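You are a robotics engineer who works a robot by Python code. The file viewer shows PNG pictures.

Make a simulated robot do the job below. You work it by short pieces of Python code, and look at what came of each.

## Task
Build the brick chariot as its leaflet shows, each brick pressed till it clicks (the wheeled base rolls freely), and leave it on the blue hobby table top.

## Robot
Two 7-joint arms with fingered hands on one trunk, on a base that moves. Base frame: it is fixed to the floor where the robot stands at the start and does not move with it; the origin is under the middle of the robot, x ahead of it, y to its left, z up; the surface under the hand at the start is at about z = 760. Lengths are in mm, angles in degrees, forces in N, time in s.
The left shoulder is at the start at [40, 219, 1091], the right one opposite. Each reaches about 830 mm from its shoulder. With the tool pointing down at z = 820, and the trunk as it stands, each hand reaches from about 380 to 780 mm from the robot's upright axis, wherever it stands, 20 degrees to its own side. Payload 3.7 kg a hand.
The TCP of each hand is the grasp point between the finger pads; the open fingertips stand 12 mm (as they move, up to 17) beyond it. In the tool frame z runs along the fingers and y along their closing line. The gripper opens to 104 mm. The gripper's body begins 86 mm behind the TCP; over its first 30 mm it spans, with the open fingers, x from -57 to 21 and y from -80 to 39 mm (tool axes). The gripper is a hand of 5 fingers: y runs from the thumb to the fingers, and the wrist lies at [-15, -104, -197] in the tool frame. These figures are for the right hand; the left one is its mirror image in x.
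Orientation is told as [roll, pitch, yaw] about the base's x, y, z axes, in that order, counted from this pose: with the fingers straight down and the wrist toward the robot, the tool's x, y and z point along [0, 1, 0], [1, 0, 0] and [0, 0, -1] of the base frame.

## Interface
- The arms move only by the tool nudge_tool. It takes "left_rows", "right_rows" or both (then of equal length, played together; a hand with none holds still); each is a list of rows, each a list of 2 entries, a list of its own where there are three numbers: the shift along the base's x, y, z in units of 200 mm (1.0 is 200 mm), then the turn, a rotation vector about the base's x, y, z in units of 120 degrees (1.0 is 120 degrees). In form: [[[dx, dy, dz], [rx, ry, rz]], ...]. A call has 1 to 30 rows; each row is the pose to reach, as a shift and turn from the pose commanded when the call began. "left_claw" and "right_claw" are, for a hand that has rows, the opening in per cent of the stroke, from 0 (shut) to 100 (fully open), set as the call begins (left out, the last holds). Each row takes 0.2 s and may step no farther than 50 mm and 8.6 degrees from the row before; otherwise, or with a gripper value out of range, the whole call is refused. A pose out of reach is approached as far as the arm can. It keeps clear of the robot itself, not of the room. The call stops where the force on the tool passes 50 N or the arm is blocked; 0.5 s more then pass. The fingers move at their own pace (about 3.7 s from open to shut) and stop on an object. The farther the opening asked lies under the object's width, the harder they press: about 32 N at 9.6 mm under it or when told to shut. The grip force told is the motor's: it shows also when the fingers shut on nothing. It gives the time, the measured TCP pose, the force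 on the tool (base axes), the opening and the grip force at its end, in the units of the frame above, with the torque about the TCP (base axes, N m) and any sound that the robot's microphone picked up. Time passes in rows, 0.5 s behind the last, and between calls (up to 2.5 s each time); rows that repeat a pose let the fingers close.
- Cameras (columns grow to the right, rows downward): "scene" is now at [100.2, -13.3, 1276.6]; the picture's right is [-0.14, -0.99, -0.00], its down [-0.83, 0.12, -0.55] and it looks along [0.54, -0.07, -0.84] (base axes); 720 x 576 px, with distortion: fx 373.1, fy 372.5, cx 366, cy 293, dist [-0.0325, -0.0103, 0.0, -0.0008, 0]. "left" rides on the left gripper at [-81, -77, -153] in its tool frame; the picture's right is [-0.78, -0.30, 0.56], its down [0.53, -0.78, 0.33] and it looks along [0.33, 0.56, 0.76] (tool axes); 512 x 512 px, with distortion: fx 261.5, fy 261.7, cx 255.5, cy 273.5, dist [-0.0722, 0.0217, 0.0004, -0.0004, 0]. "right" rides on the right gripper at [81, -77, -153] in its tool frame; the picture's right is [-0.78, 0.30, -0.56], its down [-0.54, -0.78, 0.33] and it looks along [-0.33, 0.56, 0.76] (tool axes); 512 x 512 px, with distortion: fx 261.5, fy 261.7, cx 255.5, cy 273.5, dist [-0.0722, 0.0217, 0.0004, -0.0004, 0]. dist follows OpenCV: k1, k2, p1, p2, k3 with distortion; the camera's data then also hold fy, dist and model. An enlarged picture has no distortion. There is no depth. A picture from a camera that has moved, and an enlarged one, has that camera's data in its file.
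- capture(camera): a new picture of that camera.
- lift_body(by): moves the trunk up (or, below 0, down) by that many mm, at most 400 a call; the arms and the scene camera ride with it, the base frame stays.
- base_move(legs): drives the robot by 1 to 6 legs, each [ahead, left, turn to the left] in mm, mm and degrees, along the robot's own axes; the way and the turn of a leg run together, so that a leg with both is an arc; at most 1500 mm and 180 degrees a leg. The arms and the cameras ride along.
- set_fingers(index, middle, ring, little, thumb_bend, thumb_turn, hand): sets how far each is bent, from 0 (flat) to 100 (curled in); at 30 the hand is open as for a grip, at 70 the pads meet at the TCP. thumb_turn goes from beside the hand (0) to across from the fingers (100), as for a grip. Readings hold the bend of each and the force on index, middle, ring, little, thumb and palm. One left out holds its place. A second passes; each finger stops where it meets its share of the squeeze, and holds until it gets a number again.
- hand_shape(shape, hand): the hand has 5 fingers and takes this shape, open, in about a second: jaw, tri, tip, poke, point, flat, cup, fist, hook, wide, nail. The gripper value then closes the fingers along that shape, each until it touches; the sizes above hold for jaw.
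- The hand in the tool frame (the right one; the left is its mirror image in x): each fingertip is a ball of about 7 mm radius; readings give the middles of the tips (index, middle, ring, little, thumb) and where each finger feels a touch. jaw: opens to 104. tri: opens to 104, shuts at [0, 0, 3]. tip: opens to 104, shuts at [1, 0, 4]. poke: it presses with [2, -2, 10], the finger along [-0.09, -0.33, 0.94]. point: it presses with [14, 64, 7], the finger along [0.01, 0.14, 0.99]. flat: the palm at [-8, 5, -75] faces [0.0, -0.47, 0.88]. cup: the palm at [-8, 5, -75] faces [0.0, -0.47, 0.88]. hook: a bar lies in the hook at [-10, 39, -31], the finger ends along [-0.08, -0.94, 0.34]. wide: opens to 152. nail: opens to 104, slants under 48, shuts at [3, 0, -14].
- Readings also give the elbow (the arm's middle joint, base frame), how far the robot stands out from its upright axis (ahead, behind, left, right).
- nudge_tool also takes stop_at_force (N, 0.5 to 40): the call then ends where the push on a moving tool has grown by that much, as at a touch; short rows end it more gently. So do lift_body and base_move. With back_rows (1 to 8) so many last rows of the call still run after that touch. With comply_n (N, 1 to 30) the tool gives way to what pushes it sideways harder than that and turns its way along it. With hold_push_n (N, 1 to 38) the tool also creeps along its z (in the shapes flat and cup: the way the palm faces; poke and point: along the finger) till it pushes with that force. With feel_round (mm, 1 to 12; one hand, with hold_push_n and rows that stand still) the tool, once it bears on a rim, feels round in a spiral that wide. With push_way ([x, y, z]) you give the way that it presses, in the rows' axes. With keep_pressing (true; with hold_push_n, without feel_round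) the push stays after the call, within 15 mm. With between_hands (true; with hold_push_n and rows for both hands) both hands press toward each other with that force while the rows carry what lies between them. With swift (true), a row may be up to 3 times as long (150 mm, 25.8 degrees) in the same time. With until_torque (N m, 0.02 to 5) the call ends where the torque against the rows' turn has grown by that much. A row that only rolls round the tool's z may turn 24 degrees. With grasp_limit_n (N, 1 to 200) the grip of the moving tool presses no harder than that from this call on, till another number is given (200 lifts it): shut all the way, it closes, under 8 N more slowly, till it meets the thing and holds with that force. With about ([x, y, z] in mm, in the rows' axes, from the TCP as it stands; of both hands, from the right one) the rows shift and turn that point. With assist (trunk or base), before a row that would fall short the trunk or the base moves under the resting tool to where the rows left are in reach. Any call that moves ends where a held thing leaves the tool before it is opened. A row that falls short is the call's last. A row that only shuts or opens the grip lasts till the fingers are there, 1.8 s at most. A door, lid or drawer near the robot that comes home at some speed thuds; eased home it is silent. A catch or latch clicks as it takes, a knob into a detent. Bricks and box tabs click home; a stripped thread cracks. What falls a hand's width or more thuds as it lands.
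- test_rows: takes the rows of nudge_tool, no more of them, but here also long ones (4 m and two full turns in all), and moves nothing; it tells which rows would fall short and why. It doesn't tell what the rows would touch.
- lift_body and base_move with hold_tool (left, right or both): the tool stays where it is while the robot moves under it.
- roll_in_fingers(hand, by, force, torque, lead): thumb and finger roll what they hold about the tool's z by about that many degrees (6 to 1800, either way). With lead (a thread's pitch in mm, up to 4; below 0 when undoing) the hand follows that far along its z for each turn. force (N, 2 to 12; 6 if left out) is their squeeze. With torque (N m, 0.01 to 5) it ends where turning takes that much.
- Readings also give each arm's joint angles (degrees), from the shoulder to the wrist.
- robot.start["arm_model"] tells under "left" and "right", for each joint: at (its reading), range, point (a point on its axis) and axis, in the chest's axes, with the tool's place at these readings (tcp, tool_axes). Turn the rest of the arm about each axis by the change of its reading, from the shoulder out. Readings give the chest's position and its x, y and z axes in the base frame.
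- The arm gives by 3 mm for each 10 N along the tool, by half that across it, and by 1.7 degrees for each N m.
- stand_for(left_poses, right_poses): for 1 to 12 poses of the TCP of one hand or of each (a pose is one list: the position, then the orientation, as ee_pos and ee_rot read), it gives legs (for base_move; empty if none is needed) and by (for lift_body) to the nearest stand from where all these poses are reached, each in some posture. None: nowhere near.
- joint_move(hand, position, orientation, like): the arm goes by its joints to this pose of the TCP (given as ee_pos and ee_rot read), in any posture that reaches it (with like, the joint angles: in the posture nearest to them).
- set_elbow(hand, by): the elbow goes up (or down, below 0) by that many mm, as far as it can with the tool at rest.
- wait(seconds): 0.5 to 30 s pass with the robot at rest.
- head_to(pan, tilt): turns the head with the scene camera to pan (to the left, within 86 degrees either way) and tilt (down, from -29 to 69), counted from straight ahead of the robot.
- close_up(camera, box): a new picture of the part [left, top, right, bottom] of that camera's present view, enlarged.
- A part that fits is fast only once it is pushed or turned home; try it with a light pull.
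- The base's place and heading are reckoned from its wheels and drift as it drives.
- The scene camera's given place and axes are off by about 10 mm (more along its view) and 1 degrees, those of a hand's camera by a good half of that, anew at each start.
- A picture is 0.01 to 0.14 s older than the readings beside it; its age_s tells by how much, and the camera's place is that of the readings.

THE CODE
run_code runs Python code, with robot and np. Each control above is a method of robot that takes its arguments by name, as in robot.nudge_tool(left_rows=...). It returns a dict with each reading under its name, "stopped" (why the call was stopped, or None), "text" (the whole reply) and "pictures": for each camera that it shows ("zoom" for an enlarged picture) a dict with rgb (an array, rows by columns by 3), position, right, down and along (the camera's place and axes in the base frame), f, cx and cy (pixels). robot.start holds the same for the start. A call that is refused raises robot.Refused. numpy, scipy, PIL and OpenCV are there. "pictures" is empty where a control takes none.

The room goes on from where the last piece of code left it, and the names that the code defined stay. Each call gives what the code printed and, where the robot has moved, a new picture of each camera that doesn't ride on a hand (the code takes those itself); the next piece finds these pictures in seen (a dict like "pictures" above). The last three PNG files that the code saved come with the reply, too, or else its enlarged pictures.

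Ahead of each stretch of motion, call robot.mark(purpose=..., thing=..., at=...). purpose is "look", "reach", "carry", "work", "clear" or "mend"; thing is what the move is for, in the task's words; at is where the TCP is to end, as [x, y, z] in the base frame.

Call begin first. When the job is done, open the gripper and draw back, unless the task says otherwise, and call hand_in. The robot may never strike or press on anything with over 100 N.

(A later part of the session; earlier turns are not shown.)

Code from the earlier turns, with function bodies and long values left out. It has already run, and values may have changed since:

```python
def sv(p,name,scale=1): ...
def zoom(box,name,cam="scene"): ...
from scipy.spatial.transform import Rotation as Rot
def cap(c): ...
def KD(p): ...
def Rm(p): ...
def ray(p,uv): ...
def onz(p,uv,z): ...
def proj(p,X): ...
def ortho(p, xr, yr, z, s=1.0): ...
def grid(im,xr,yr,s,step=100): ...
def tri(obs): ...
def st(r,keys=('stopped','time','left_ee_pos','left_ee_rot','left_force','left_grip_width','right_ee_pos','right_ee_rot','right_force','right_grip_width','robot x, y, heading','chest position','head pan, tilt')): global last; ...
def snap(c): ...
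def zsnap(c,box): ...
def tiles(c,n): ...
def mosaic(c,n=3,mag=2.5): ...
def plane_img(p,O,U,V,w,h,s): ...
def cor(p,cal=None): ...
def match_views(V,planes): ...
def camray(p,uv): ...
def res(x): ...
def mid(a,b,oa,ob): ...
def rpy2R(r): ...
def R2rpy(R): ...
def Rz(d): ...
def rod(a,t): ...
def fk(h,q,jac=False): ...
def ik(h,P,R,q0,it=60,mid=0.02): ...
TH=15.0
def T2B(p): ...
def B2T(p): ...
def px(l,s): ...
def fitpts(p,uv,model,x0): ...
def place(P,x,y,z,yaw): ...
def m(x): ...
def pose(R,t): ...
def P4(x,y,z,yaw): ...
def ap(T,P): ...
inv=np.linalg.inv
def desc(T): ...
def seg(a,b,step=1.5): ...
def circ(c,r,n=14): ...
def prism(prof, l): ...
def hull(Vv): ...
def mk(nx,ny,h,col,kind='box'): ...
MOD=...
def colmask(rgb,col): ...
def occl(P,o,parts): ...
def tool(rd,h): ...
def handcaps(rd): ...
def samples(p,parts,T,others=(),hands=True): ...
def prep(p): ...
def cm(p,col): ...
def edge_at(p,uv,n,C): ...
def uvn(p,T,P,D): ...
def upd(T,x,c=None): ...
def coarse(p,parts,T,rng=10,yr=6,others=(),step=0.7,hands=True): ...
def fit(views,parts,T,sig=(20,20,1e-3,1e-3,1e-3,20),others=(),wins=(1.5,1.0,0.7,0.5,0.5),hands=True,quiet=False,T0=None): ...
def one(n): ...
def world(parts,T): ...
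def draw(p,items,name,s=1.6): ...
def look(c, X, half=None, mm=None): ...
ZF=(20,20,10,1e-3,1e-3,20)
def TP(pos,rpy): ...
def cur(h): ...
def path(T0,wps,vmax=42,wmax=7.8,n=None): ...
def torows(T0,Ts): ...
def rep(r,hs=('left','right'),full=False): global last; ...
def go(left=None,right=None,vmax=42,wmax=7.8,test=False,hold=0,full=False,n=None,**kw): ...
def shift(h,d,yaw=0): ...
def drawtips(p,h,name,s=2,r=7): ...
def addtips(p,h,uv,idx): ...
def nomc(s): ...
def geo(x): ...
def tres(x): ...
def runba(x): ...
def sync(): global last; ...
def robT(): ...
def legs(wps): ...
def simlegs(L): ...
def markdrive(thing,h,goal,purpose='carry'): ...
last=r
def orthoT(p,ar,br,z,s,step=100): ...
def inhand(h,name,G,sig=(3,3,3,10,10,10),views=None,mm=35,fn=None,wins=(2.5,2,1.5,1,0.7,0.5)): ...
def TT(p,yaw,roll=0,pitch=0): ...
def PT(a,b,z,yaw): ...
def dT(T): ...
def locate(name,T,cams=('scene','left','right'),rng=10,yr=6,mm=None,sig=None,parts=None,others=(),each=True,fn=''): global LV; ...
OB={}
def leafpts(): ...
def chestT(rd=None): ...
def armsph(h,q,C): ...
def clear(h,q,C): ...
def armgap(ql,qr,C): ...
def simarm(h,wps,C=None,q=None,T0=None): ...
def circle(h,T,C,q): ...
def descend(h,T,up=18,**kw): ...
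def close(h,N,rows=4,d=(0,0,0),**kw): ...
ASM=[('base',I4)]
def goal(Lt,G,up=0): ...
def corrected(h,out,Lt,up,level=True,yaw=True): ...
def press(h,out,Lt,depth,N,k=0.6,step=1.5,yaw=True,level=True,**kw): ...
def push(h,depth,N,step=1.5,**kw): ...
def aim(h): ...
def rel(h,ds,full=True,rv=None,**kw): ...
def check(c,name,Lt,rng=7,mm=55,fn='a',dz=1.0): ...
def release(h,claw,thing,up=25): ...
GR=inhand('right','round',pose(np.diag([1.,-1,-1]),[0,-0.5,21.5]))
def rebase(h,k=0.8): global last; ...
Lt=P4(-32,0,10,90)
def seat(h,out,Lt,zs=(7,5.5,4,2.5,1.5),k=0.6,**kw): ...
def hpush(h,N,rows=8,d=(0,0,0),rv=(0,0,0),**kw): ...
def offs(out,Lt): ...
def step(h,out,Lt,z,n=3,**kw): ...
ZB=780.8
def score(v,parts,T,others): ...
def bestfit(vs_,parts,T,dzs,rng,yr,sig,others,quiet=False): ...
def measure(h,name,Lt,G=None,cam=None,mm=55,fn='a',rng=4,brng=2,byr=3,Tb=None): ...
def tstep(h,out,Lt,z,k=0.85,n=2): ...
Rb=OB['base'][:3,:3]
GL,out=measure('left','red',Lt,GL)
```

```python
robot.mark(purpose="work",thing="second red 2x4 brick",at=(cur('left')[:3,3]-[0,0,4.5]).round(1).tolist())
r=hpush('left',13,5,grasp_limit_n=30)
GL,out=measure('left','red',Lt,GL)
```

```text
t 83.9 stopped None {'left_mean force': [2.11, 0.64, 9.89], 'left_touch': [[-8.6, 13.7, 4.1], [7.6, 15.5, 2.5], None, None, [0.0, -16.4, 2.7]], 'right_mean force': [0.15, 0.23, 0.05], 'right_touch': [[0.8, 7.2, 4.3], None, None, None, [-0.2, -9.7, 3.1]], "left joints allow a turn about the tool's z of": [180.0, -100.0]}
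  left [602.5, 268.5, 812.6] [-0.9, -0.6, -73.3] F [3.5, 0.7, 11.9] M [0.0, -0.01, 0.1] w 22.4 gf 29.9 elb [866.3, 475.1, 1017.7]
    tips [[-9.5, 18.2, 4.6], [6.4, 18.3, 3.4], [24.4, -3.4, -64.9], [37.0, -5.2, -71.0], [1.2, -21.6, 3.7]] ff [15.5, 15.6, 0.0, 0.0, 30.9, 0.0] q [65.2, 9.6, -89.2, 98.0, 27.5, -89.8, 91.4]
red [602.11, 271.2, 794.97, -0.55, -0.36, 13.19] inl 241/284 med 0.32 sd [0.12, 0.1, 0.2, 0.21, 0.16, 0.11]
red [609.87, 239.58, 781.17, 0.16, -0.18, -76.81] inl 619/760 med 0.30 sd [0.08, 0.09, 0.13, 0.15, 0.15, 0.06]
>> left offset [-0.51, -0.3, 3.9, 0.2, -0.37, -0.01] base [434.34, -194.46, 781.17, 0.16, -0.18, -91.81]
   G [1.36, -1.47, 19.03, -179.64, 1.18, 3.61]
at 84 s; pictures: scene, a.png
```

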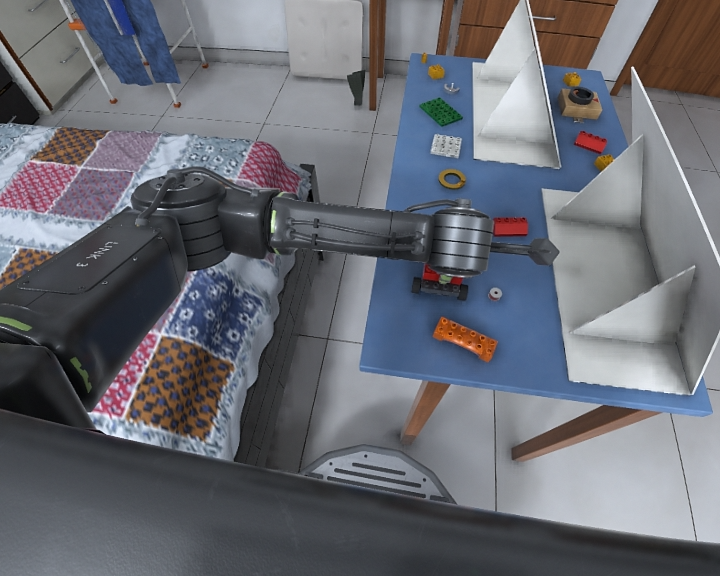

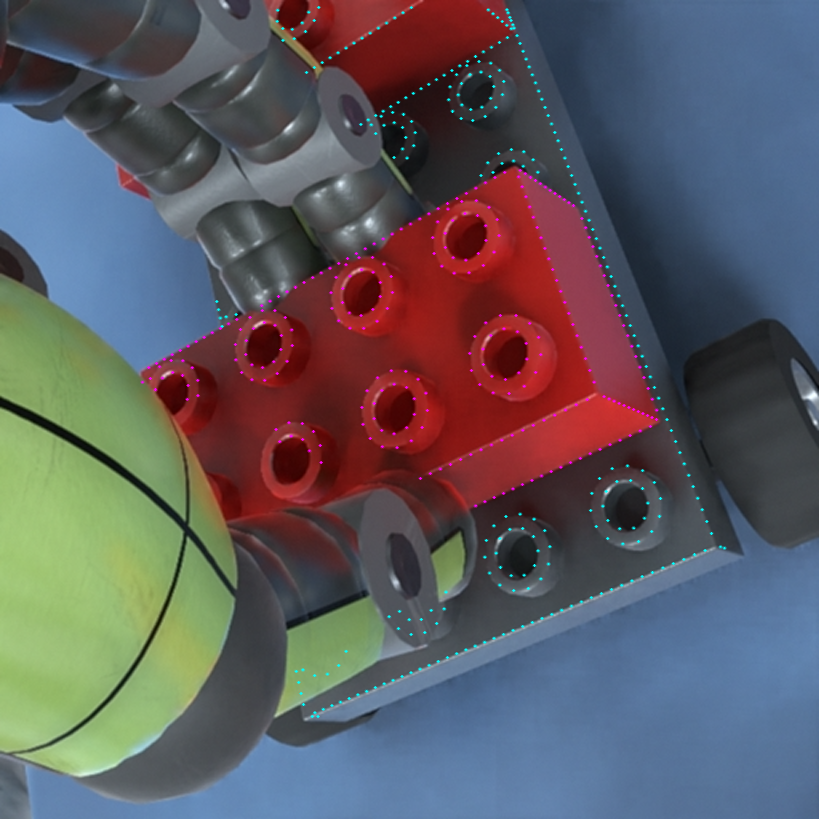

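```python
r=hpush('left',26,5,grasp_limit_n=32)
GL,out=measure('left','red',Lt,GL)
if 'heard' not in r and offs(out,Lt)[2]<3.2:
    r=hpush('left',37,6);GL,out=measure('left','red',Lt,GL)
```

```text
t 85.2 stopped None {'left_mean force': [1.5, 0.47, 20.28], 'left_touch': [[-7.6, 13.0, 4.2], [11.6, 14.8, 2.8], None, None, [1.9, -16.5, 2.3]], 'right_mean force': [0.03, -0.22, -0.11], 'right_touch': [[1.0, 6.9, 4.2], None, None, None, [0.2, -8.7, 3.7]], "left joints allow a turn about the tool's z of": [170.0, -100.0], 'heard': 'click'}
  left [599.6, 267.6, 810.9] [-1.3, -1.1, -73.7] F [1.6, 0.5, 26.0] M [0.01, -0.04, -0.09] w 23.2 gf 32.2 elb [867.9, 476.5, 1014.2]
    tips [[-7.0, 17.5, 4.1], [10.8, 18.9, 3.0], [24.4, -3.4, -64.9], [37.0, -5.2, -71.0], [1.7, -21.8, 2.3]] ff [16.4, 17.1, 0.0, 0.1, 33.4, 0.1] q [64.6, 9.5, -89.4, 97.3, 26.6, -88.7, 91.2]
red [601.94, 270.41, 790.16, -0.41, 0.06, 13.44] inl 219/257 med 0.35 sd [0.17, 0.19, 0.28, 0.31, 0.18, 0.12]
red [609.66, 238.91, 779.61, 0.13, -0.26, -76.73] inl 623/735 med 0.30 sd [0.08, 0.09, 0.13, 0.15, 0.15, 0.06]
>> left offset [-0.38, -0.26, 0.7, -0.18, -0.15, 0.17] base [433.96, -195.05, 779.61, 0.13, -0.26, -91.73]
   G [3.54, -1.32, 18.24, -179.04, 1.09, 2.99]
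at 85 s; pictures: scene, a.png
```

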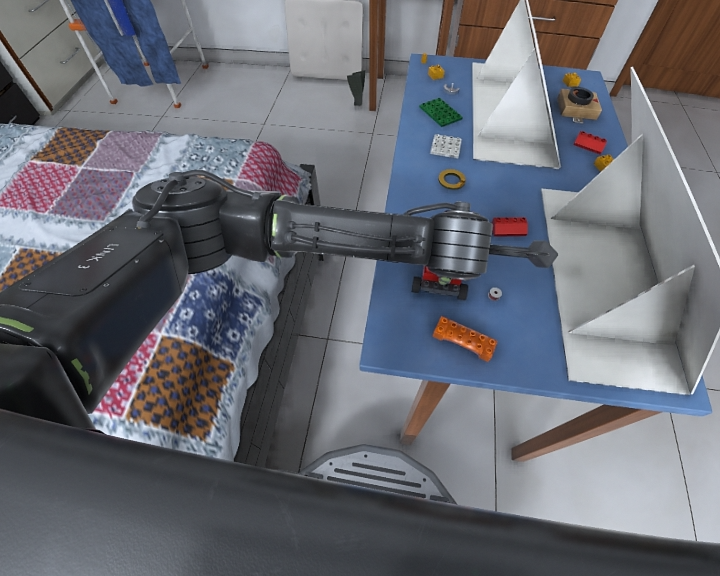

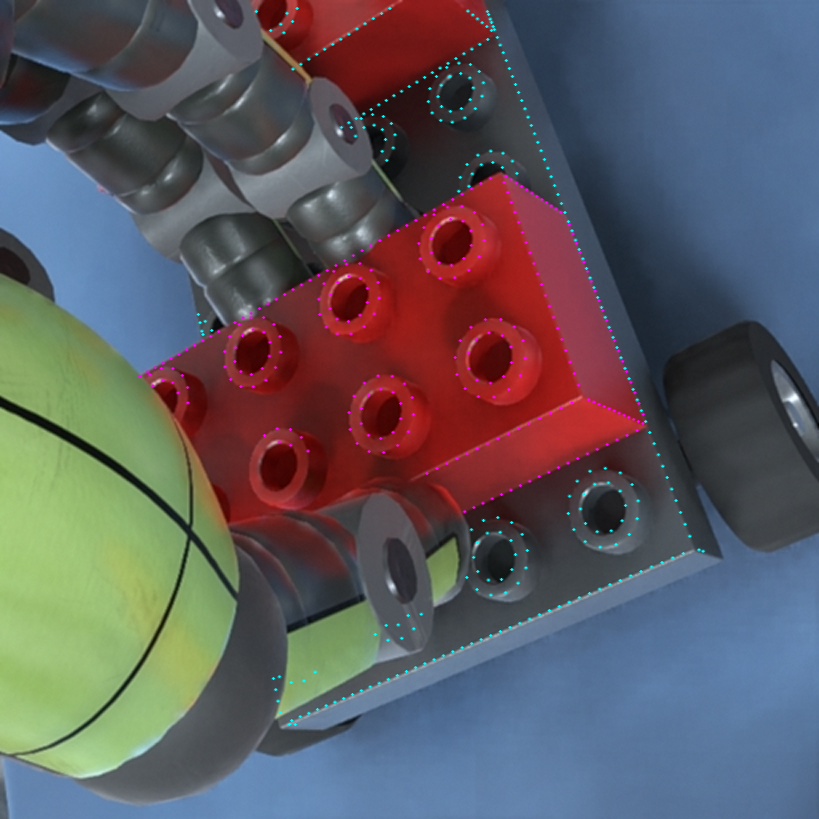

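```python
A_,Tb,v=out[0];w=look('left',ap(OB['base'],[0,0,10]),mm=85);v2=look('left',ap(OB['base'],[25,-10,20]),mm=55);print(v['f'],w['f'],v2['f'])
for nm,vv in(('v',[v]),('w',[w]),('v+v2',[v,v2])):
    A2=fit(vv,ASM,A_,(10,10,3,.3,.3,10),[('red',Tb)],wins=(.7,.5,.4),quiet=True,T0=P4(*A_[:3,3],desc(A_)[5]));T2=fit(vv,one('red'),Tb,(3,3,3,6,6,6),world(ASM,A2),wins=(.7,.5,.4),quiet=True);print(nm,offs([(A2,T2,v)],Lt),desc(A2),desc(T2))
def setmod():
    MOD.update(red=mk(4,2,19.2,'red'),yellow=mk(2,2,19.2,'yellow'),round=mk(1,1,19.2,'yellow','round'),green=mk(6,4,6.4,'green'),white=mk(4,4,6.4,'white'),arch=mk(6,2,19.2,'orange','arch'),slope=mk(4,2,19.2,'red','slope'),base=mk(8,4,10,'any','base'))
full=ASM+[('red',Lt)]
def ev():
    setmod();T=fit([v,v2],full,A_,(10,10,3,1,1,10),wins=(.7,.5,.4),quiet=True);return round(float(score(v,full,T,())+score(v2,full,T,())),3)
for nm,vals in(('SH',(4.3,4.45,4.6,4.75)),('GAP',(0,0.1,0.2,0.3,0.4)),('SR',(4.5,4.6,4.7,4.8)),('SI',(2.7,2.8,2.9,3.0,3.1))):
    sc=[]
    for val in vals: globals()[nm]=val;sc.append(ev())
    globals()[nm]=vals[int(np.argmax(sc))];print(nm,dict(zip(vals,sc)))
setmod()
for nm,vv in(('v',[v]),('w',[w]),('v+v2',[v,v2])):
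    A2=fit(vv,ASM,A_,(10,10,3,.3,.3,10),[('red',Tb)],wins=(.7,.5,.4),quiet=True,T0=P4(*A_[:3,3],desc(A_)[5]));T2=fit(vv,one('red'),Tb,(3,3,3,6,6,6),world(ASM,A2),wins=(.7,.5,.4),quiet=True);print(nm,offs([(A2,T2,v)],Lt),desc(A2),desc(T2))
```

```text
874.6 626.2 994.8
v [-0.5  -0.32  0.89 -0.09 -0.1   0.11] [609.67, 238.94, 779.52, 0.05, -0.17, -76.67] [601.85, 270.52, 790.32, -0.27, 0.05, 13.44]
w [-0.48 -0.26  0.7  -0.17  0.02  0.16] [609.62, 238.93, 779.66, 0.08, -0.12, -76.7] [601.88, 270.5, 790.29, -0.1, 0.09, 13.46]
v+v2 [-0.49 -0.35  0.91 -0.18 -0.13  0.17] [609.68, 238.94, 779.57, 0.15, -0.24, -76.73] [601.85, 270.52, 790.35, -0.37, 0.03, 13.45]
SH {4.3: 5.64, 4.45: 5.634, 4.6: 5.621, 4.75: 5.615}
GAP {0: 5.63, 0.1: 5.645, 0.2: 5.642, 0.3: 5.64, 0.4: 5.619}
SR {4.5: 5.574, 4.6: 5.641, 4.7: 5.645, 4.8: 5.586}
SI {2.7: 5.675, 2.8: 5.714, 2.9: 5.726, 3.0: 5.645, 3.1: 5.548}
v [-0.26  0.01  0.15  0.11 -0.51  0.21] [609.92, 238.82, 779.36, 0.06, -0.02, -76.66] [602.47, 270.21, 789.5, -0.53, -0.17, 13.55]
w [-0.33  0.01  0.1  -0.05 -0.26  0.28] [609.93, 238.79, 779.42, 0.1, 0.01, -76.64] [602.45, 270.24, 789.53, -0.25, -0.06, 13.63]
v+v2 [-0.29  0.    0.11  0.06 -0.5   0.24] [609.93, 238.87, 779.42, 0.15, 0.04, -76.64] [602.45, 270.27, 789.55, -0.46, -0.2, 13.6]
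at 85 s; pictures: 386_zoom.png, 388_zoom.png
```

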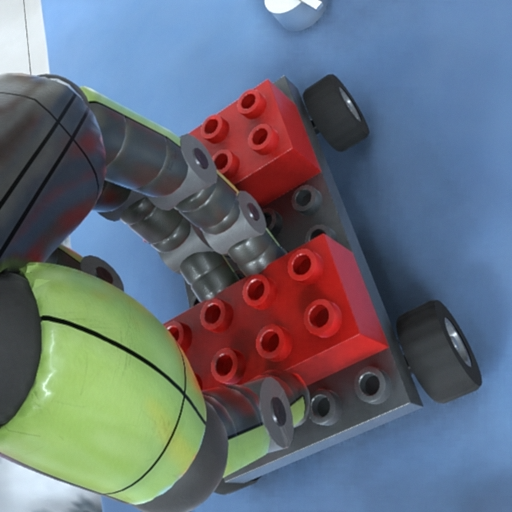

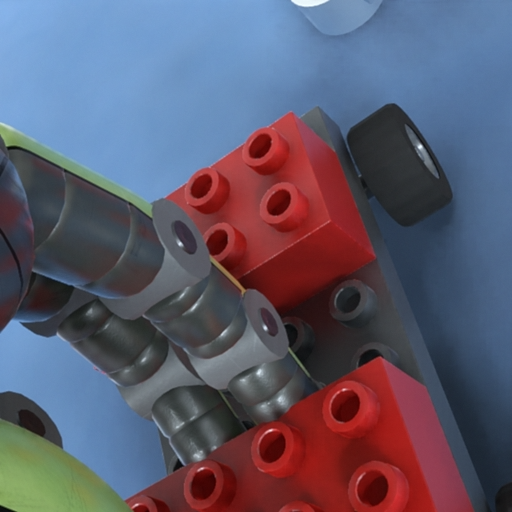

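```python
SH=4.5;setmod();ASM.append(('red',Lt))
release('left',38,'second red 2x4 brick',up=35)
OB['base']=locate('base',OB['base'],cams=('left',),parts=ASM,sig=ZF);OB['base'][2,3]=ZB
hold=B2T(ap(OB['base'],[34,0,0]));rp=B2T(ap(OB['base'],[-56,24,0]));print(hold,rp,B2T(last['right_elbow']),last['right_joint angles'])
ql=simarm('left',[TT([hold[0]+10,hold[1],855],-150),TT([hold[0],hold[1],828],-178)])
print(circle('right',cur('right'),chestT(),last['right_joint angles']))
for w1,y1 in(([450,-40,1050],-40),([480,-20,1000],-60),([500,-40,950],-70),([470,0,900],-70)):
    wp=[TT([400,-60,1130],-55),TT(w1,y1)];q=simarm('right',wp);print('   ',circle('right',wp[-1],chestT(),q))
    q=simarm('right',[TT([rp[0],rp[1],812],-1.5)],q=q,T0=wp[-1]);print('   gap',armgap(ql,q,chestT()))
print(circle('right',TT([rp[0],rp[1],812],-1.5),chestT(),q))
```

```text
aim - measured [  1.7   1.4 -12.9]
t 86.3 stopped None {'left_touch': [[-6.7, 14.5, 3.9], [11.6, 13.2, 3.4], None, None, [1.0, -17.9, 2.8]], 'right_touch': [[1.0, 7.0, 4.3], None, None, None, [-0.5, -8.6, 3.7]], "left joints allow a turn about the tool's z of": [180.0, -110.0]}
  left [599.5, 270.4, 810.2] [-0.9, -0.6, -73.7] F [-0.7, -0.9, 2.7] M [-0.06, -0.04, -0.09] w 22.0 gf 31.5 elb [866.6, 474.7, 1017.4]
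t 88.4 stopped None {'right_touch': [[1.4, 7.1, 4.2], None, None, None, [-0.3, -8.7, 2.8]], "left joints allow a turn about the tool's z of": [190.0, -110.0]}
  left [599.2, 270.9, 843.4] [-0.8, -0.5, -73.5] F [0.1, 0.3, 0.5] M [0.0, 0.01, 0.01] w 41.7 gf 0.0 elb [867.6, 470.9, 1027.7]
red [608.94, 241.89, 780.66, 0.0, -0.0, -76.03] inl 840/1004 med 0.34 sd [0.07, 0.06, 0.15, 0.0, 0.0, 0.04]
   in T [434.04, -191.98, 780.66, 0.0, -0.0, -91.03]
[ 433.42459253 -225.979403    780.80000605] [ 459.04076647 -136.42600199  780.79999043] [  22.6651154    78.40543695 1103.1       ] [70.6, 53.4, -18.5, 115.5, 89.2, -109.9, 17.2]
left err 0 clear 141 elbowT [ 759.  -46. 1055.] q [ 72.  13. -83.  65.  97. -56. -44.]
[(-8, [-6.0, 222.0, 1288.0], 112), (-7, [-16.0, 206.0, 1260.0], 112), (-6, [-20.0, 193.0, 1238.0], 112), (-5, [-22.0, 180.0, 1219.0], 112), (-4, [-22.0, 168.0, 1201.0], 112), (-3, [-20.0, 154.0, 1182.0], 112), (-2, [-14.0, 136.0, 1160.0], 112), (-1, [-2.0, 111.0, 1133.0], 112)]
right err 0 clear 6 elbowT [ 136.   -8. 1059.] q [  69.   28.  -43.  133.   73. -102.   38.]
    [(-1, [177.0, -10.0, 1019.0], -44), (1, [101.0, 0.0, 1110.0], 66), (2, [80.0, 13.0, 1161.0], 114), (3, [70.0, 29.0, 1210.0], 155), (4, [69.0, 48.0, 1257.0], 186), (5, [77.0, 69.0, 1303.0], 211), (6, [96.0, 94.0, 1348.0], 227), (7, [126.0, 120.0, 1389.0], 227), (8, [157.0, 141.0, 1417.0], 227), (9, [177.0, 154.0, 1430.0], 227)]
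right err 0 clear -23 elbowT [141.  46. 960.] q [ 47.  27. -55.  95.  76. -73. -39.]
   gap 7.919521728450306
right err 0 clear -26 elbowT [ 175.  -22. 1051.] q [  69.   21.  -59.  140.   55. -110.   67.]
    [(1, [149.0, -26.0, 1110.0], 38), (2, [135.0, -21.0, 1171.0], 96), (3, [132.0, -8.0, 1231.0], 149), (4, [141.0, 12.0, 1290.0], 192), (5, [162.0, 40.0, 1344.0], 227), (6, [195.0, 74.0, 1391.0], 239), (7, [236.0, 111.0, 1425.0], 239), (8, [273.0, 141.0, 1442.0], 239), (9, [300.0, 161.0, 1449.0], 239), (10, [318.0, 174.0, 1451.0], 239), (11, [328.0, 181.0, 1451.0], 239)]
right err 0 clear -39 elbowT [123.  31. 994.] q [ 55.  31. -67.  95.  82. -64. -37.]
   gap 7.91889082220348
right err 0 clear -47 elbowT [ 193.  -17. 1024.] q [  65.   18.  -69.  135.   41. -110.   74.]
    [(-1, [202.0, -10.0, 1004.0], -29), (1, [176.0, -32.0, 1084.0], 6), (2, [171.0, -37.0, 1148.0], 70), (3, [177.0, -32.0, 1212.0], 126), (4, [195.0, -17.0, 1275.0], 177), (5, [226.0, 8.0, 1331.0], 218), (6, [267.0, 41.0, 1377.0], 244), (7, [313.0, 79.0, 1405.0], 248), (8, [352.0, 111.0, 1418.0], 248), (9, [383.0, 137.0, 1420.0], 248), (10, [392.0, 144.0, 1420.0], 248)]
right err 0 clear -47 elbowT [ 116.   22. 1017.] q [ 60.  33. -75.  95.  86. -59. -36.]
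   gap 7.918471705197248
right err 11 clear -30 elbowT [162.   8. 998.] q [  59.   24.  -77.  142.   33. -108.   77.]
    []
right err 3 clear -39 elbowT [ 112.   13. 1041.] q [ 66.  34. -83.  95.  91. -53. -36.]
   gap 7.9186534572243374
[(-6, [179.0, -33.0, 1214.0], 71), (-5, [170.0, -31.0, 1205.0], 66), (-4, [153.0, -28.0, 1185.0], 54), (-3, [136.0, -22.0, 1159.0], 35), (-2, [121.0, -13.0, 1124.0], 14), (-1, [112.0, -1.0, 1083.0], -9), (1, [121.0, 30.0, 999.0], -33), (2, [142.0, 47.0, 958.0], -7), (3, [174.0, 66.0, 921.0], 29), (4, [217.0, 83.0, 893.0], 68), (5, [267.0, 98.0, 877.0], 101), (6, [319.0, 109.0, 874.0], 120), (7, [346.0, 113.0, 877.0], 122)]
at 88 s; pictures: scene, 397_zoom.png
```

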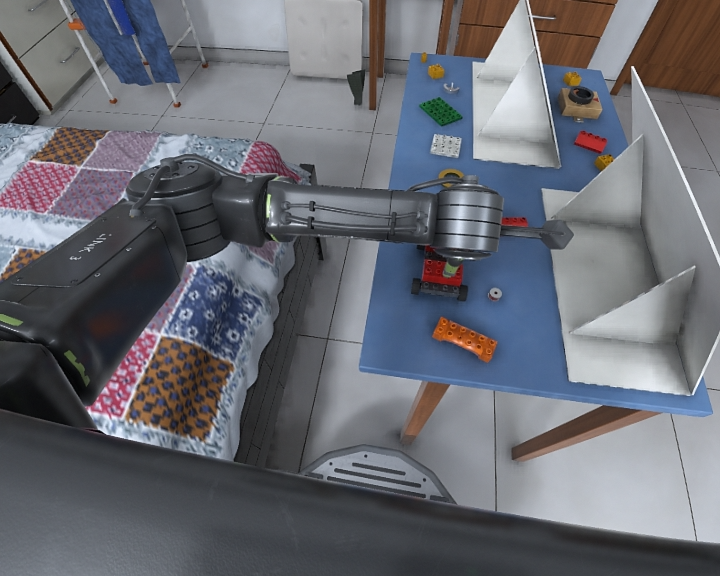

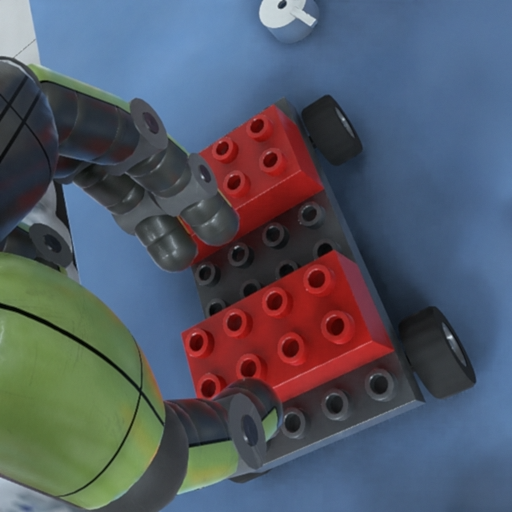

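```python
def elbowq(h,T,C,q,by):
    L=inv(C)@T;q,err,pts=ik(h,L[:3,3],L[:3,:3],q,200);z0=pts[3][2]
    for i in range(80):
        n=np.linalg.svd(fk(h,q,True)[3])[2][-1];n*=np.sign((fk(h,q+n)[2][3][2]-fk(h,q)[2][3][2])*by)
        q2,e2,pts=ik(h,L[:3,3],L[:3,:3],q+n*4)
        if e2>2: break
        q=q2
        if abs(pts[3][2]-z0)>=abs(by): break
    print('  elbow ->',B2T(ap(C,fk(h,q)[2][3])).round());return q
for by in(100,150,190):
    q=elbowq('right',cur('right'),chestT(),last['right_joint angles'],by)
    q=simarm('right',[TT([400,-110,1080],-20),TT([rp[0],rp[1]+8,900],-1.5),TT([rp[0],rp[1],812],-1.5)],q=q)
w1=TT([430,-115,1060],-10);q1=simarm('right',w1)
for by in(200,300,400):
    q=elbowq('right',w1,chestT(),q1,by);q=simarm('right',[TT([rp[0],rp[1]+8,900],-1.5),TT([rp[0],rp[1],812],-1.5)],q=q,T0=w1)
def tilt(T,axisT,deg): return pose(Rot.from_rotvec(np.radians(deg)*(Rz(TH)@np.array(axisT,float))).as_matrix()@T[:3,:3],T[:3,3])
for yw,ti in((-178,0),(-178,15),(-178,25),(-160,20)):
    Th=tilt(TT([hold[0]+12,hold[1],826],yw),[0.6,0.8,0],ti);ql=simarm('left',[Th]);print(yw,ti,armgap(ql,q,chestT()))
```

```text
elbow -> [ -22.  171. 1205.]
right err 0 clear -11 elbowT [ 112.   -0. 1081.] q [ 76.  34. -97.  95.  99. -45. -37.]
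  elbow -> [ -17.  203. 1255.]
right err 0 clear 29 elbowT [ 131.  -20. 1149.] q [  92.   29. -119.   95.  118.  -30.  -45.]
  elbow -> [  -6.  222. 1288.]
right err 0 clear 40 elbowT [ 140.  -24. 1166.] q [  96.   27. -125.   95.  126.  -27.  -50.]
right err 0 clear -8 elbowT [ 146.   -9. 1048.] q [  67.   25.  -36.  108.   87. -100.  -10.]
  elbow -> [  74.   41. 1251.]
right err 0 clear 15 elbowT [ 121.  -13. 1124.] q [  86.   32. -111.   95.  110.  -35.  -41.]
  elbow -> [ 117.   74. 1349.]
right err 0 clear 61 elbowT [ 162.  -30. 1196.] q [ 102.   23. -135.   95.  145.  -21.  -64.]
  elbow -> [ 130.   81. 1364.]
right err 0 clear 66 elbowT [ 170.  -31. 1205.] q [ 104.   21. -138.   95.  153.  -20.  -70.]
left err 0 clear 141 elbowT [ 769.  -46. 1060.] q [ 73.  15. -85.  66. 100. -55. -45.]
-178 0 8.390044460593899
left err 0 clear 142 elbowT [ 768.  -38. 1036.] q [ 68.  14. -78.  56. 115. -59. -59.]
-178 15 15.213285028882169
left err 0 clear 143 elbowT [ 756.  -34. 1021.] q [ 65.  12. -74.  46. 124. -65. -67.]
-178 25 20.885883496234243
left err 0 clear 143 elbowT [ 796.  -28. 1029.] q [ 66.  19. -79.  65. 109. -49. -36.]
-160 20 19.167806029878435
at 88 s; pictures: none, as the robot has not moved
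```

```python
def standC(a,b,hd,z=None):
    C=P4(*T2B([a,b,last['chest position'][2] if z is None else z]),hd+TH);return C
def ride(h,C): return C@inv(P4(*last['chest position'],last['robot x, y, heading'][2]))@cur(h)
for stand in((545,400,-90),(545,430,-90),(545,450,-80),(545,490,-70),(545,520,-60)):
    C=standC(*stand);T0=ride('right',C);print(stand,dT(T0)[:3],dT(ride('left',C))[:3])
    wp=[TT([430,-70,1000],-25),TT([rp[0],rp[1]+8,880],-3),TT([rp[0],rp[1],812],-1.0)]
    q=simarm('right',wp,C,T0=T0);print('    ',[(c[1],c[2]) for c in circle('right',wp[-1],C,q)][::2])
    q=simarm('right',TT([rp[0]-48,rp[1],812],-1.0),C,q,wp[-1])
```

```text
(545, 400, -90) [286.98, 2.83, 1149.06] [491.98, -58.19, 845.29]
right err 0 clear 39 elbowT [231. 114. 975.] q [ 52.  20. -44.  67.  78. -81. -61.]
     [([227.0, 61.0, 1168.0], 75), ([203.0, 71.0, 1130.0], 49), ([191.0, 87.0, 1070.0], 22), ([209.0, 105.0, 1005.0], 36), ([297.0, 129.0, 936.0], 102), ([374.0, 133.0, 933.0], 122), ([432.0, 129.0, 960.0], 122)]
right err 0 clear 27 elbowT [205. 124. 978.] q [ 51.  25. -42.  67.  80. -83. -65.]
(545, 430, -90) [286.98, 32.83, 1149.06] [491.98, -28.19, 845.29]
right err 0 clear 53 elbowT [254. 125. 993.] q [ 57.  16. -44.  55.  78. -81. -67.]
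     [([244.0, 85.0, 1146.0], 76), ([222.0, 97.0, 1099.0], 52), ([224.0, 111.0, 1044.0], 45), ([279.0, 132.0, 974.0], 86), ([340.0, 139.0, 958.0], 120), ([401.0, 138.0, 973.0], 122)]
right err 0 clear 37 elbowT [228. 133. 995.] q [ 56.  21. -42.  55.  80. -83. -71.]
(545, 450, -80) [359.87, 14.06, 1149.06] [572.35, -10.43, 845.29]
right err 0 clear 47 elbowT [244. 121. 983.] q [ 51.  28. -37.  62.  78. -81. -64.]
     [([238.0, 73.0, 1160.0], 77), ([215.0, 83.0, 1123.0], 54), ([207.0, 97.0, 1067.0], 34), ([224.0, 113.0, 1009.0], 47), ([305.0, 133.0, 946.0], 105), ([377.0, 136.0, 944.0], 122), ([438.0, 129.0, 974.0], 122), ([476.0, 117.0, 1026.0], 122), ([484.0, 97.0, 1102.0], 122), ([454.0, 79.0, 1163.0], 122)]
right err 0 clear 33 elbowT [219. 130. 986.] q [ 50.  32. -35.  62.  81. -83. -69.]
(545, 490, -70) [438.38, 28.54, 1149.06] [651.88, 41.31, 845.29]
right err 0 clear 53 elbowT [255. 125. 987.] q [ 48.  36. -29.  60.  80. -82. -67.]
     [([459.0, 80.0, 1158.0], 122), ([488.0, 97.0, 1096.0], 122), ([481.0, 114.0, 1030.0], 122), ([444.0, 128.0, 978.0], 122), ([384.0, 136.0, 948.0], 122), ([314.0, 135.0, 951.0], 109), ([236.0, 119.0, 1012.0], 56), ([219.0, 105.0, 1066.0], 43), ([225.0, 91.0, 1116.0], 58), ([248.0, 80.0, 1157.0], 81)]
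right err 0 clear 39 elbowT [231. 133. 991.] q [ 46.  41. -27.  59.  82. -84. -71.]
(545, 520, -60) [520.14, 47.03, 1149.06] [728.17, 96.69, 845.29]
right err 0 clear 58 elbowT [262. 128. 990.] q [ 40.  46. -19.  61.  82. -82. -68.]
     [([257.0, 84.0, 1158.0], 86), ([240.0, 92.0, 1131.0], 70), ([229.0, 103.0, 1089.0], 54), ([233.0, 116.0, 1042.0], 53), ([289.0, 133.0, 967.0], 92), ([357.0, 137.0, 944.0], 122), ([426.0, 130.0, 957.0], 122), ([477.0, 117.0, 1000.0], 122), ([500.0, 99.0, 1063.0], 122), ([487.0, 81.0, 1133.0], 122)]
right err 0 clear 43 elbowT [239. 136. 996.] q [ 37.  50. -17.  59.  85. -84. -73.]
at 88 s; pictures: none, as the robot has not moved
```

```python
markdrive('round brick','right',(532,432,-90));Lg=legs([(532,432,-90)]);simlegs(Lg)
r=rep(robot.base_move(legs=Lg));print(robT());sync()
OB['base']=locate('base',OB['base'],cams=('right',),parts=ASM);rp=B2T(ap(OB['base'],[-56,24,0]))
wl=[TT([600,-20,900],-110),TT([690,-20,930],-125)];wr=[TT([350,0,1120],-45),TT([430,-70,1000],-25)]
ql=simarm('left',wl);qr=simarm('right',wr);print(armgap(ql,qr,chestT()))
robot.mark(purpose="carry",thing="round brick",at=ap(OB['base'],[-56,24,30]).round(1).tolist())
r=go(left=wl,right=wr,full=True);sync();print(B2T(last['right_elbow']),clear('right',last['right_joint angles'],chestT()))
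GR=inhand('right','round',GR,fn='a')
wr=[TT([rp[0],rp[1]+10,880],-3),TT([rp[0],rp[1]+4,835],-1.0)];qr=simarm('right',wr)
```

```text
legs [[-133.6, 34.4, 1.2]] min to table legs [ 586. 1291.  361. 1205.] to top 302.0 a 497.0 532.0 b 302.0 432.0
t 90.3 stopped None {'right_touch': [[1.0, 7.0, 4.0], None, None, None, [0.1, -9.0, 2.7]]}
  left [611.1, 407.6, 845.0] [-0.9, -0.5, -72.2] F [0.0, 0.1, -0.7] M [0.04, 0.0, 0.04] w 41.7 gf 0.1 elb [872.3, 613.4, 1026.5]
  right [395.9, 412.8, 1147.9] [0.2, -0.4, -40.1] F [1.0, -0.1, 0.4] M [0.0, 0.04, 0.02] w 10.8 gf 10.3 elb [150.3, 520.5, 1106.0]
[534.84960648 430.1269562  -89.9       ]
red [609.97, 240.36, 780.8, 0.0, 0.0, -76.09] inl 1132/1248 med 0.39 sd [0.03, 0.03, 0.0, 0.0, 0.0, 0.05]
   in T [434.64, -193.73, 780.8, 0.0, 0.0, -91.09]
left err 0 clear 212 elbowT [1012.  210. 1111.] q [ 76.  58. -79. 121.  65. -61.  32.]
right err 0 clear 71 elbowT [ 166.  136. 1028.] q [ 61.  30. -37.  98.  75. -91. -14.]
174.03639033493414
t 93.0 stopped None {'right_touch': [[1.1, 7.2, 4.3], None, None, None, [0.3, -8.9, 2.8]], "left joints allow a turn about the tool's z of": [200.0, -160.0], "right joints allow a turn about the tool's z of": [200.0, -140.0]}
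  left [813.9, 475.7, 927.9] [0.0, -0.1, -110.0] F [0.1, -0.5, -0.4] M [-0.06, -0.02, 0.01] w 41.7 gf 0.0 elb [1062.0, 784.6, 1103.7]
    tips [[-7.3, 27.1, 3.3], [9.4, 27.2, 4.1], [24.9, -6.7, -55.0], [36.6, -7.9, -62.5], [-0.5, -27.6, 2.8]] ff [0.0, 0.0, 0.0, 0.0, 0.0, 0.0] q [74.6, 58.7, -76.7, 122.0, 65.0, -61.5, 31.0]
  right [572.7, 357.9, 999.6] [-0.3, 0.0, -10.0] F [0.4, -0.5, -0.4] M [-0.04, 0.02, 0.0] w 10.8 gf 9.6 elb [242.2, 486.0, 1056.9]
    tips [[0.5, 10.0, 3.8], [-7.9, -1.4, -58.6], [-25.3, -4.0, -66.4], [-37.8, -5.2, -71.3], [0.2, -13.9, 3.1]] ff [9.5, 0.0, 0.0, 0.0, 9.5, 0.0] q [65.7, 35.1, -45.7, 98.5, 80.5, -84.6, -12.4]
[ 142.97567616  138.72200989 1056.9       ] 79.39393318795184
round [573.64, 356.88, 978.01, 1.55, -1.48, 80.04] inl 66/74 med 0.18 sd [0.28, 0.35, 0.7, 0.33, 0.28, 0.0]
   in hand [-0.31 -0.27 21.9 ] up in tool [-0.029  0.029 -0.999] x in tool [ 1.     0.001 -0.029]
right err 0 clear 43 elbowT [ 228.  117. 1012.] q [ 61.  19. -52.  59.  85. -78. -62.]
at 93 s; pictures: scene, a.png
```

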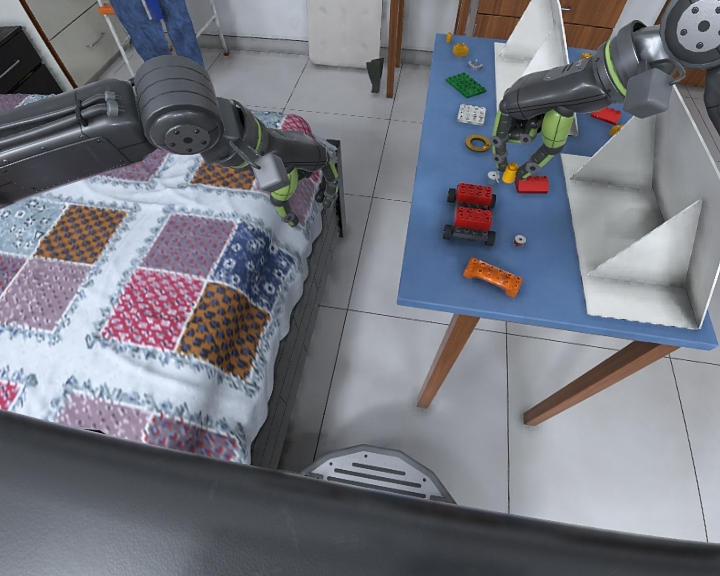

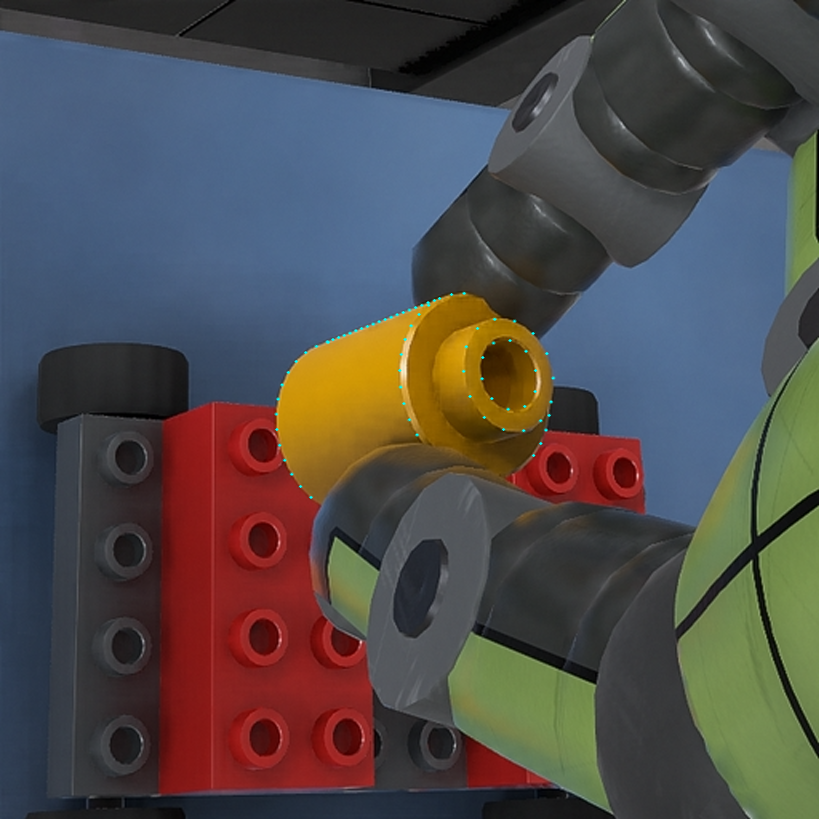

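```python
Lt=P4(-56,24,10,180);GR[:3,3]=[0,-0.7,21.0]
def goalo(Lt,G,d): 
    L=Lt.copy();L[:3,3]+=d;return OB['base']@L@inv(G)
wr=[goalo(Lt,GR,[-14,0,65]),goalo(Lt,GR,[-4.5,0,10])];simarm('right',wr)
r=go(right=wr,vmax=26,full=True);sync();print(B2T(last['right_elbow']),clear('right',last['right_joint angles'],chestT()))
def measure2(h,name,Lt,G,cams,mm=40,rng=5,fn='abc',Tb=None,brng=2.5):
    # each camera is registered on the assembly, then the held brick is fitted in all of them together
    Tb=cur(h)@G if Tb is None else Tb;rd=name=='round';VS=[];A0=None
    for c in cams:
        v=look(c,ap(Tb,[0,0,MOD[name]['h']/2-4]),mm=mm);w=look(c,ap(OB['base'],[0,0,Lt[2,3]]),mm=85)
        A_=bestfit([w,v],ASM,OB['base'],(-1.5,0,1.5),rng,1.5,(10,10,3,.3,.3,10),[(name,Tb)],quiet=True)
        if A0 is None:
            A0=A_;Tb=bestfit([v],one(name),Tb,(0,),brng,0 if rd else 3,(3,3,2,6,6,1e-3 if rd else 6),world(ASM,A_),quiet=True);print('  single',offs([(A_,Tb,v)],Lt).tolist())
            d=desc(A_);OB['base']=P4(d[0],d[1],ZB,d[5])
        D=A0@inv(A_);q=dict(v);q['position']=ap(D,v['position']);q['right'],q['down'],q['along']=(D[:3,:3]@Rm(v)).T;VS.append(q)
    ry=Tb[:3,3]-VS[0]['position'];ry/=np.linalg.norm(ry);oth=world(ASM,A0)
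    cand=[pose(Tb[:3,:3],Tb[:3,3]+ry*s) for s in np.arange(-4,4.1,0.4)];Tb=max(cand,key=lambda T:sum(score(v,one(name),T,oth) for v in VS if len(samples(v,one(name),T,oth)[0])>4))
    Tb=fit(VS,one(name),Tb,(3,3,3,6,6,1e-3 if rd else 6),oth,wins=(1,.7,.5,.4))
    out=[(A0,Tb,VS[0])];print('>> offset',offs(out,Lt).tolist(),'base',dT(A0))
    for v,n in zip(VS,fn): draw(v,[(ASM,A0),(one(name),Tb)],n+'.png',1.5 if v['cam']!='scene' else 1.2)
    G=inv(cur(h))@Tb;print('   G',desc(G));return G,out
GR,out=measure2('right','round',Lt,GR,['right','left','scene'])
```

```text
right err 0 clear 40 elbowT [ 223.  124. 1001.] q [ 58.  20. -52.  61.  85. -75. -64.]
t 95.4 stopped None {'right_touch': [[0.5, 8.0, 4.1], None, None, None, [-0.1, -9.7, 2.9]], "right joints allow a turn about the tool's z of": [170.0, -40.0]}
  right [617.3, 306.6, 821.6] [-1.6, -1.5, 13.9] F [0.3, 0.1, -0.2] M [0.0, 0.0, 0.04] w 10.8 gf 10.0 elb [320.1, 493.5, 996.8]
    tips [[0.5, 10.0, 3.8], [-7.9, -1.4, -58.6], [-25.3, -4.0, -66.4], [-37.8, -5.2, -71.3], [0.2, -13.9, 3.1]] ff [9.5, 0.0, 0.1, 0.0, 9.5, 0.0] q [57.5, 20.0, -50.6, 61.9, 83.5, -75.8, -62.8]
[220.16244087 125.80444997 996.8       ] 51.03057253628141
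  single [-7.51, -1.38, 10.79, -0.05, 0.65, -0.11]
round [618.16, 305.83, 799.89, 0.34, -0.11, 103.68] inl 185/228 med 0.35 sd [0.06, 0.07, 0.08, 0.25, 0.25, 0.0]
>> offset [-8.0, -1.99, 11.64, -0.42, 0.62, -0.12] base [436.16, -196.33, 778.8, 0.07, -0.51, -91.21]
   G [0.17, -0.82, 21.04, -177.98, 1.66, 0.04]
at 95 s; pictures: scene, a.png, b.png, c.png
```

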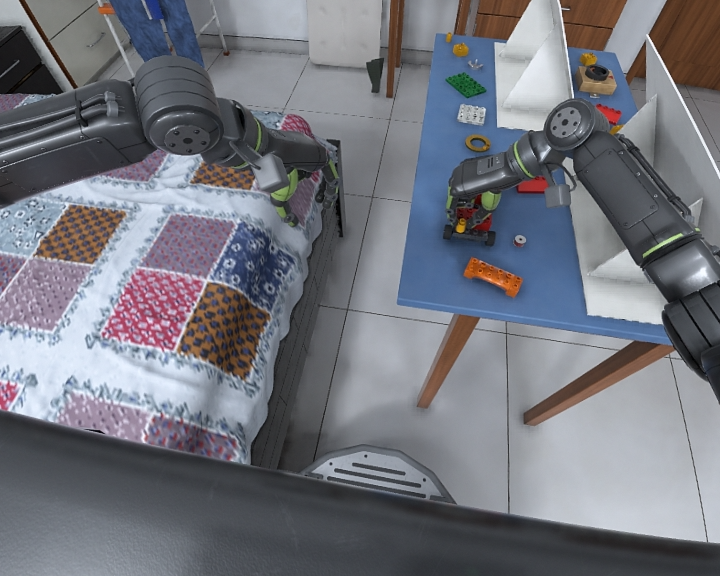

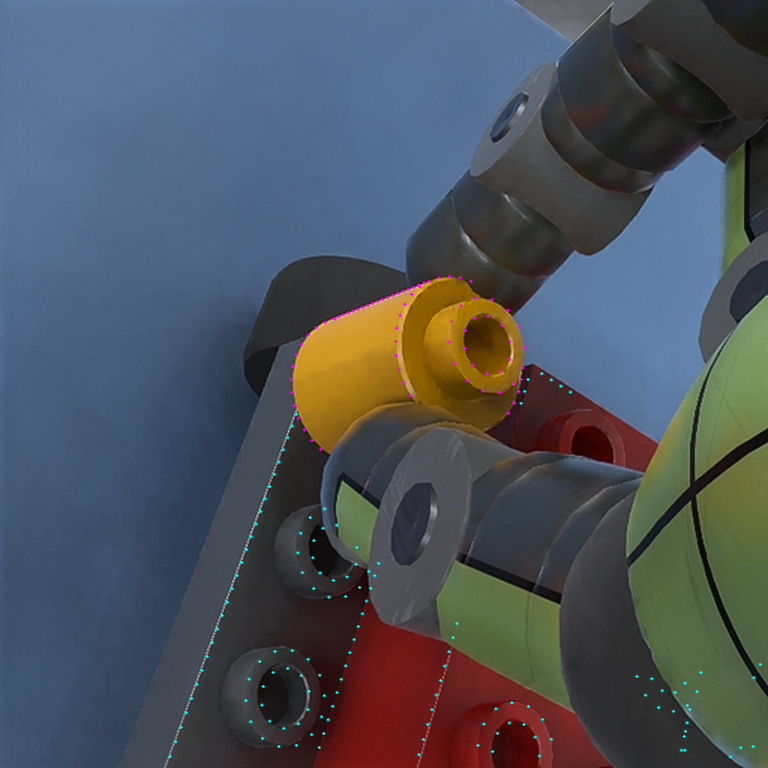

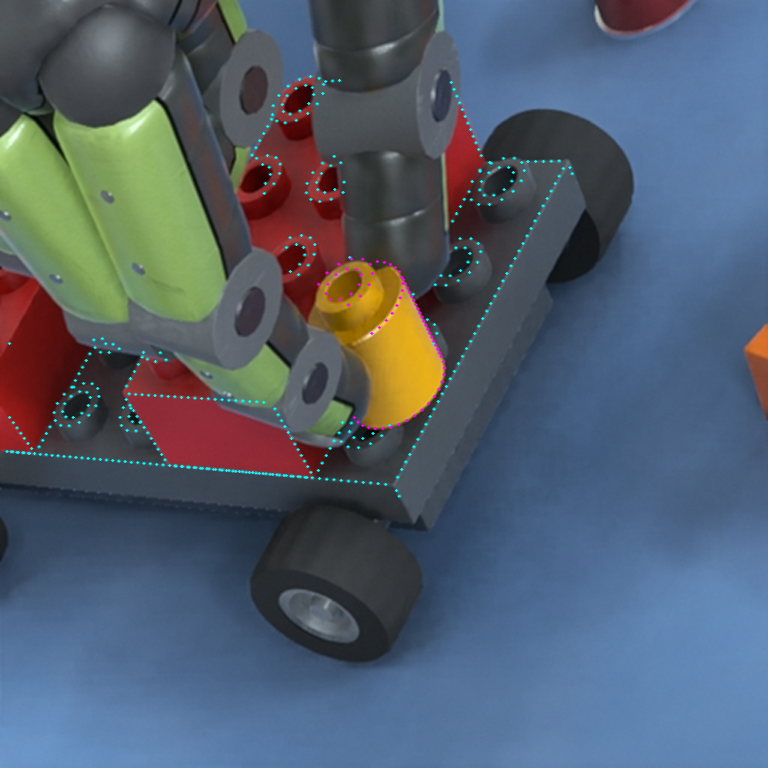

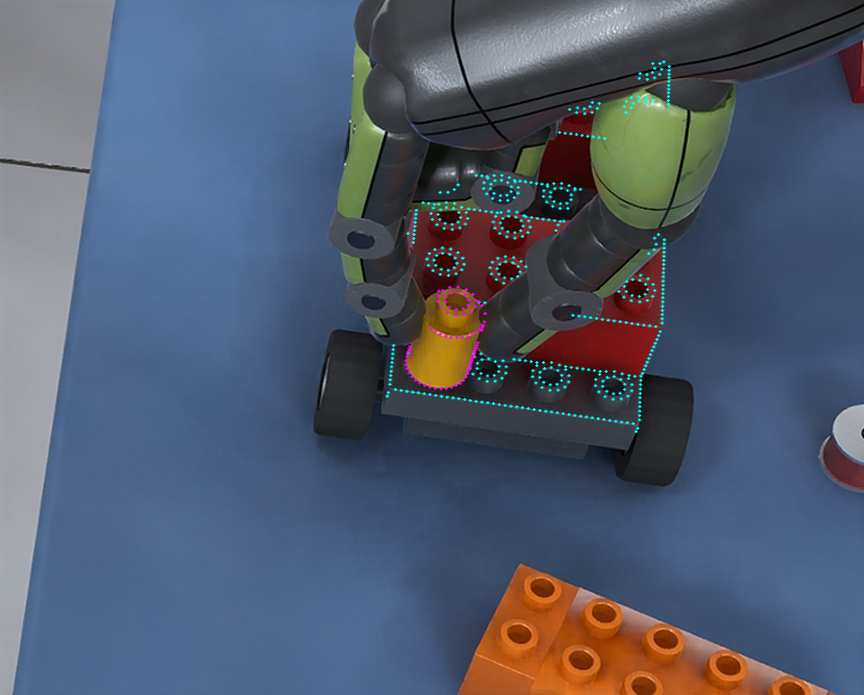

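```python
def tstep(h,out,Lt,z,k=0.9,n=2,to=(0,0)):
    o=offs(out,Lt);d=OB['base'][:3,:3]@[k*(to[0]-o[0]),k*(to[1]-o[1]),z-o[2]]
    return rel(h,[d*min(1,(i+1.4)/n) for i in range(n)],full=False)
tstep('right',out,Lt,6.5,k=1,n=3,to=(-1.5,0))
GR,out=measure2('right','round',Lt,GR,['left','scene','right'])
```

```text
t 96.2 stopped None {'right_touch': [[1.0, 7.1, 4.0], None, None, None, [-0.2, -8.5, 3.3]], "right joints allow a turn about the tool's z of": [200.0, -30.0]}
  right [620.5, 301.9, 817.1] [-1.6, -1.5, 13.8] F [-0.4, 0.2, -0.2] M [0.01, 0.0, 0.0] w 10.8 gf 10.5 elb [327.1, 495.2, 1000.2]
  single [-2.24, -0.22, 6.92, -1.56, -0.47, -0.33]
round [618.14, 299.82, 796.22, 0.66, -0.39, 103.72] inl 186/216 med 0.38 sd [0.07, 0.08, 0.09, 0.28, 0.28, 0.0]
>> offset [-2.71, 0.25, 7.36, -0.64, 0.44, -0.33] base [432.69, -196.73, 778.92, -0.02, -0.04, -90.94]
   G [-0.84, -4.32, 21.73, -177.78, 1.97, 0.05]
at 96 s; pictures: scene, a.png, b.png, c.png
```

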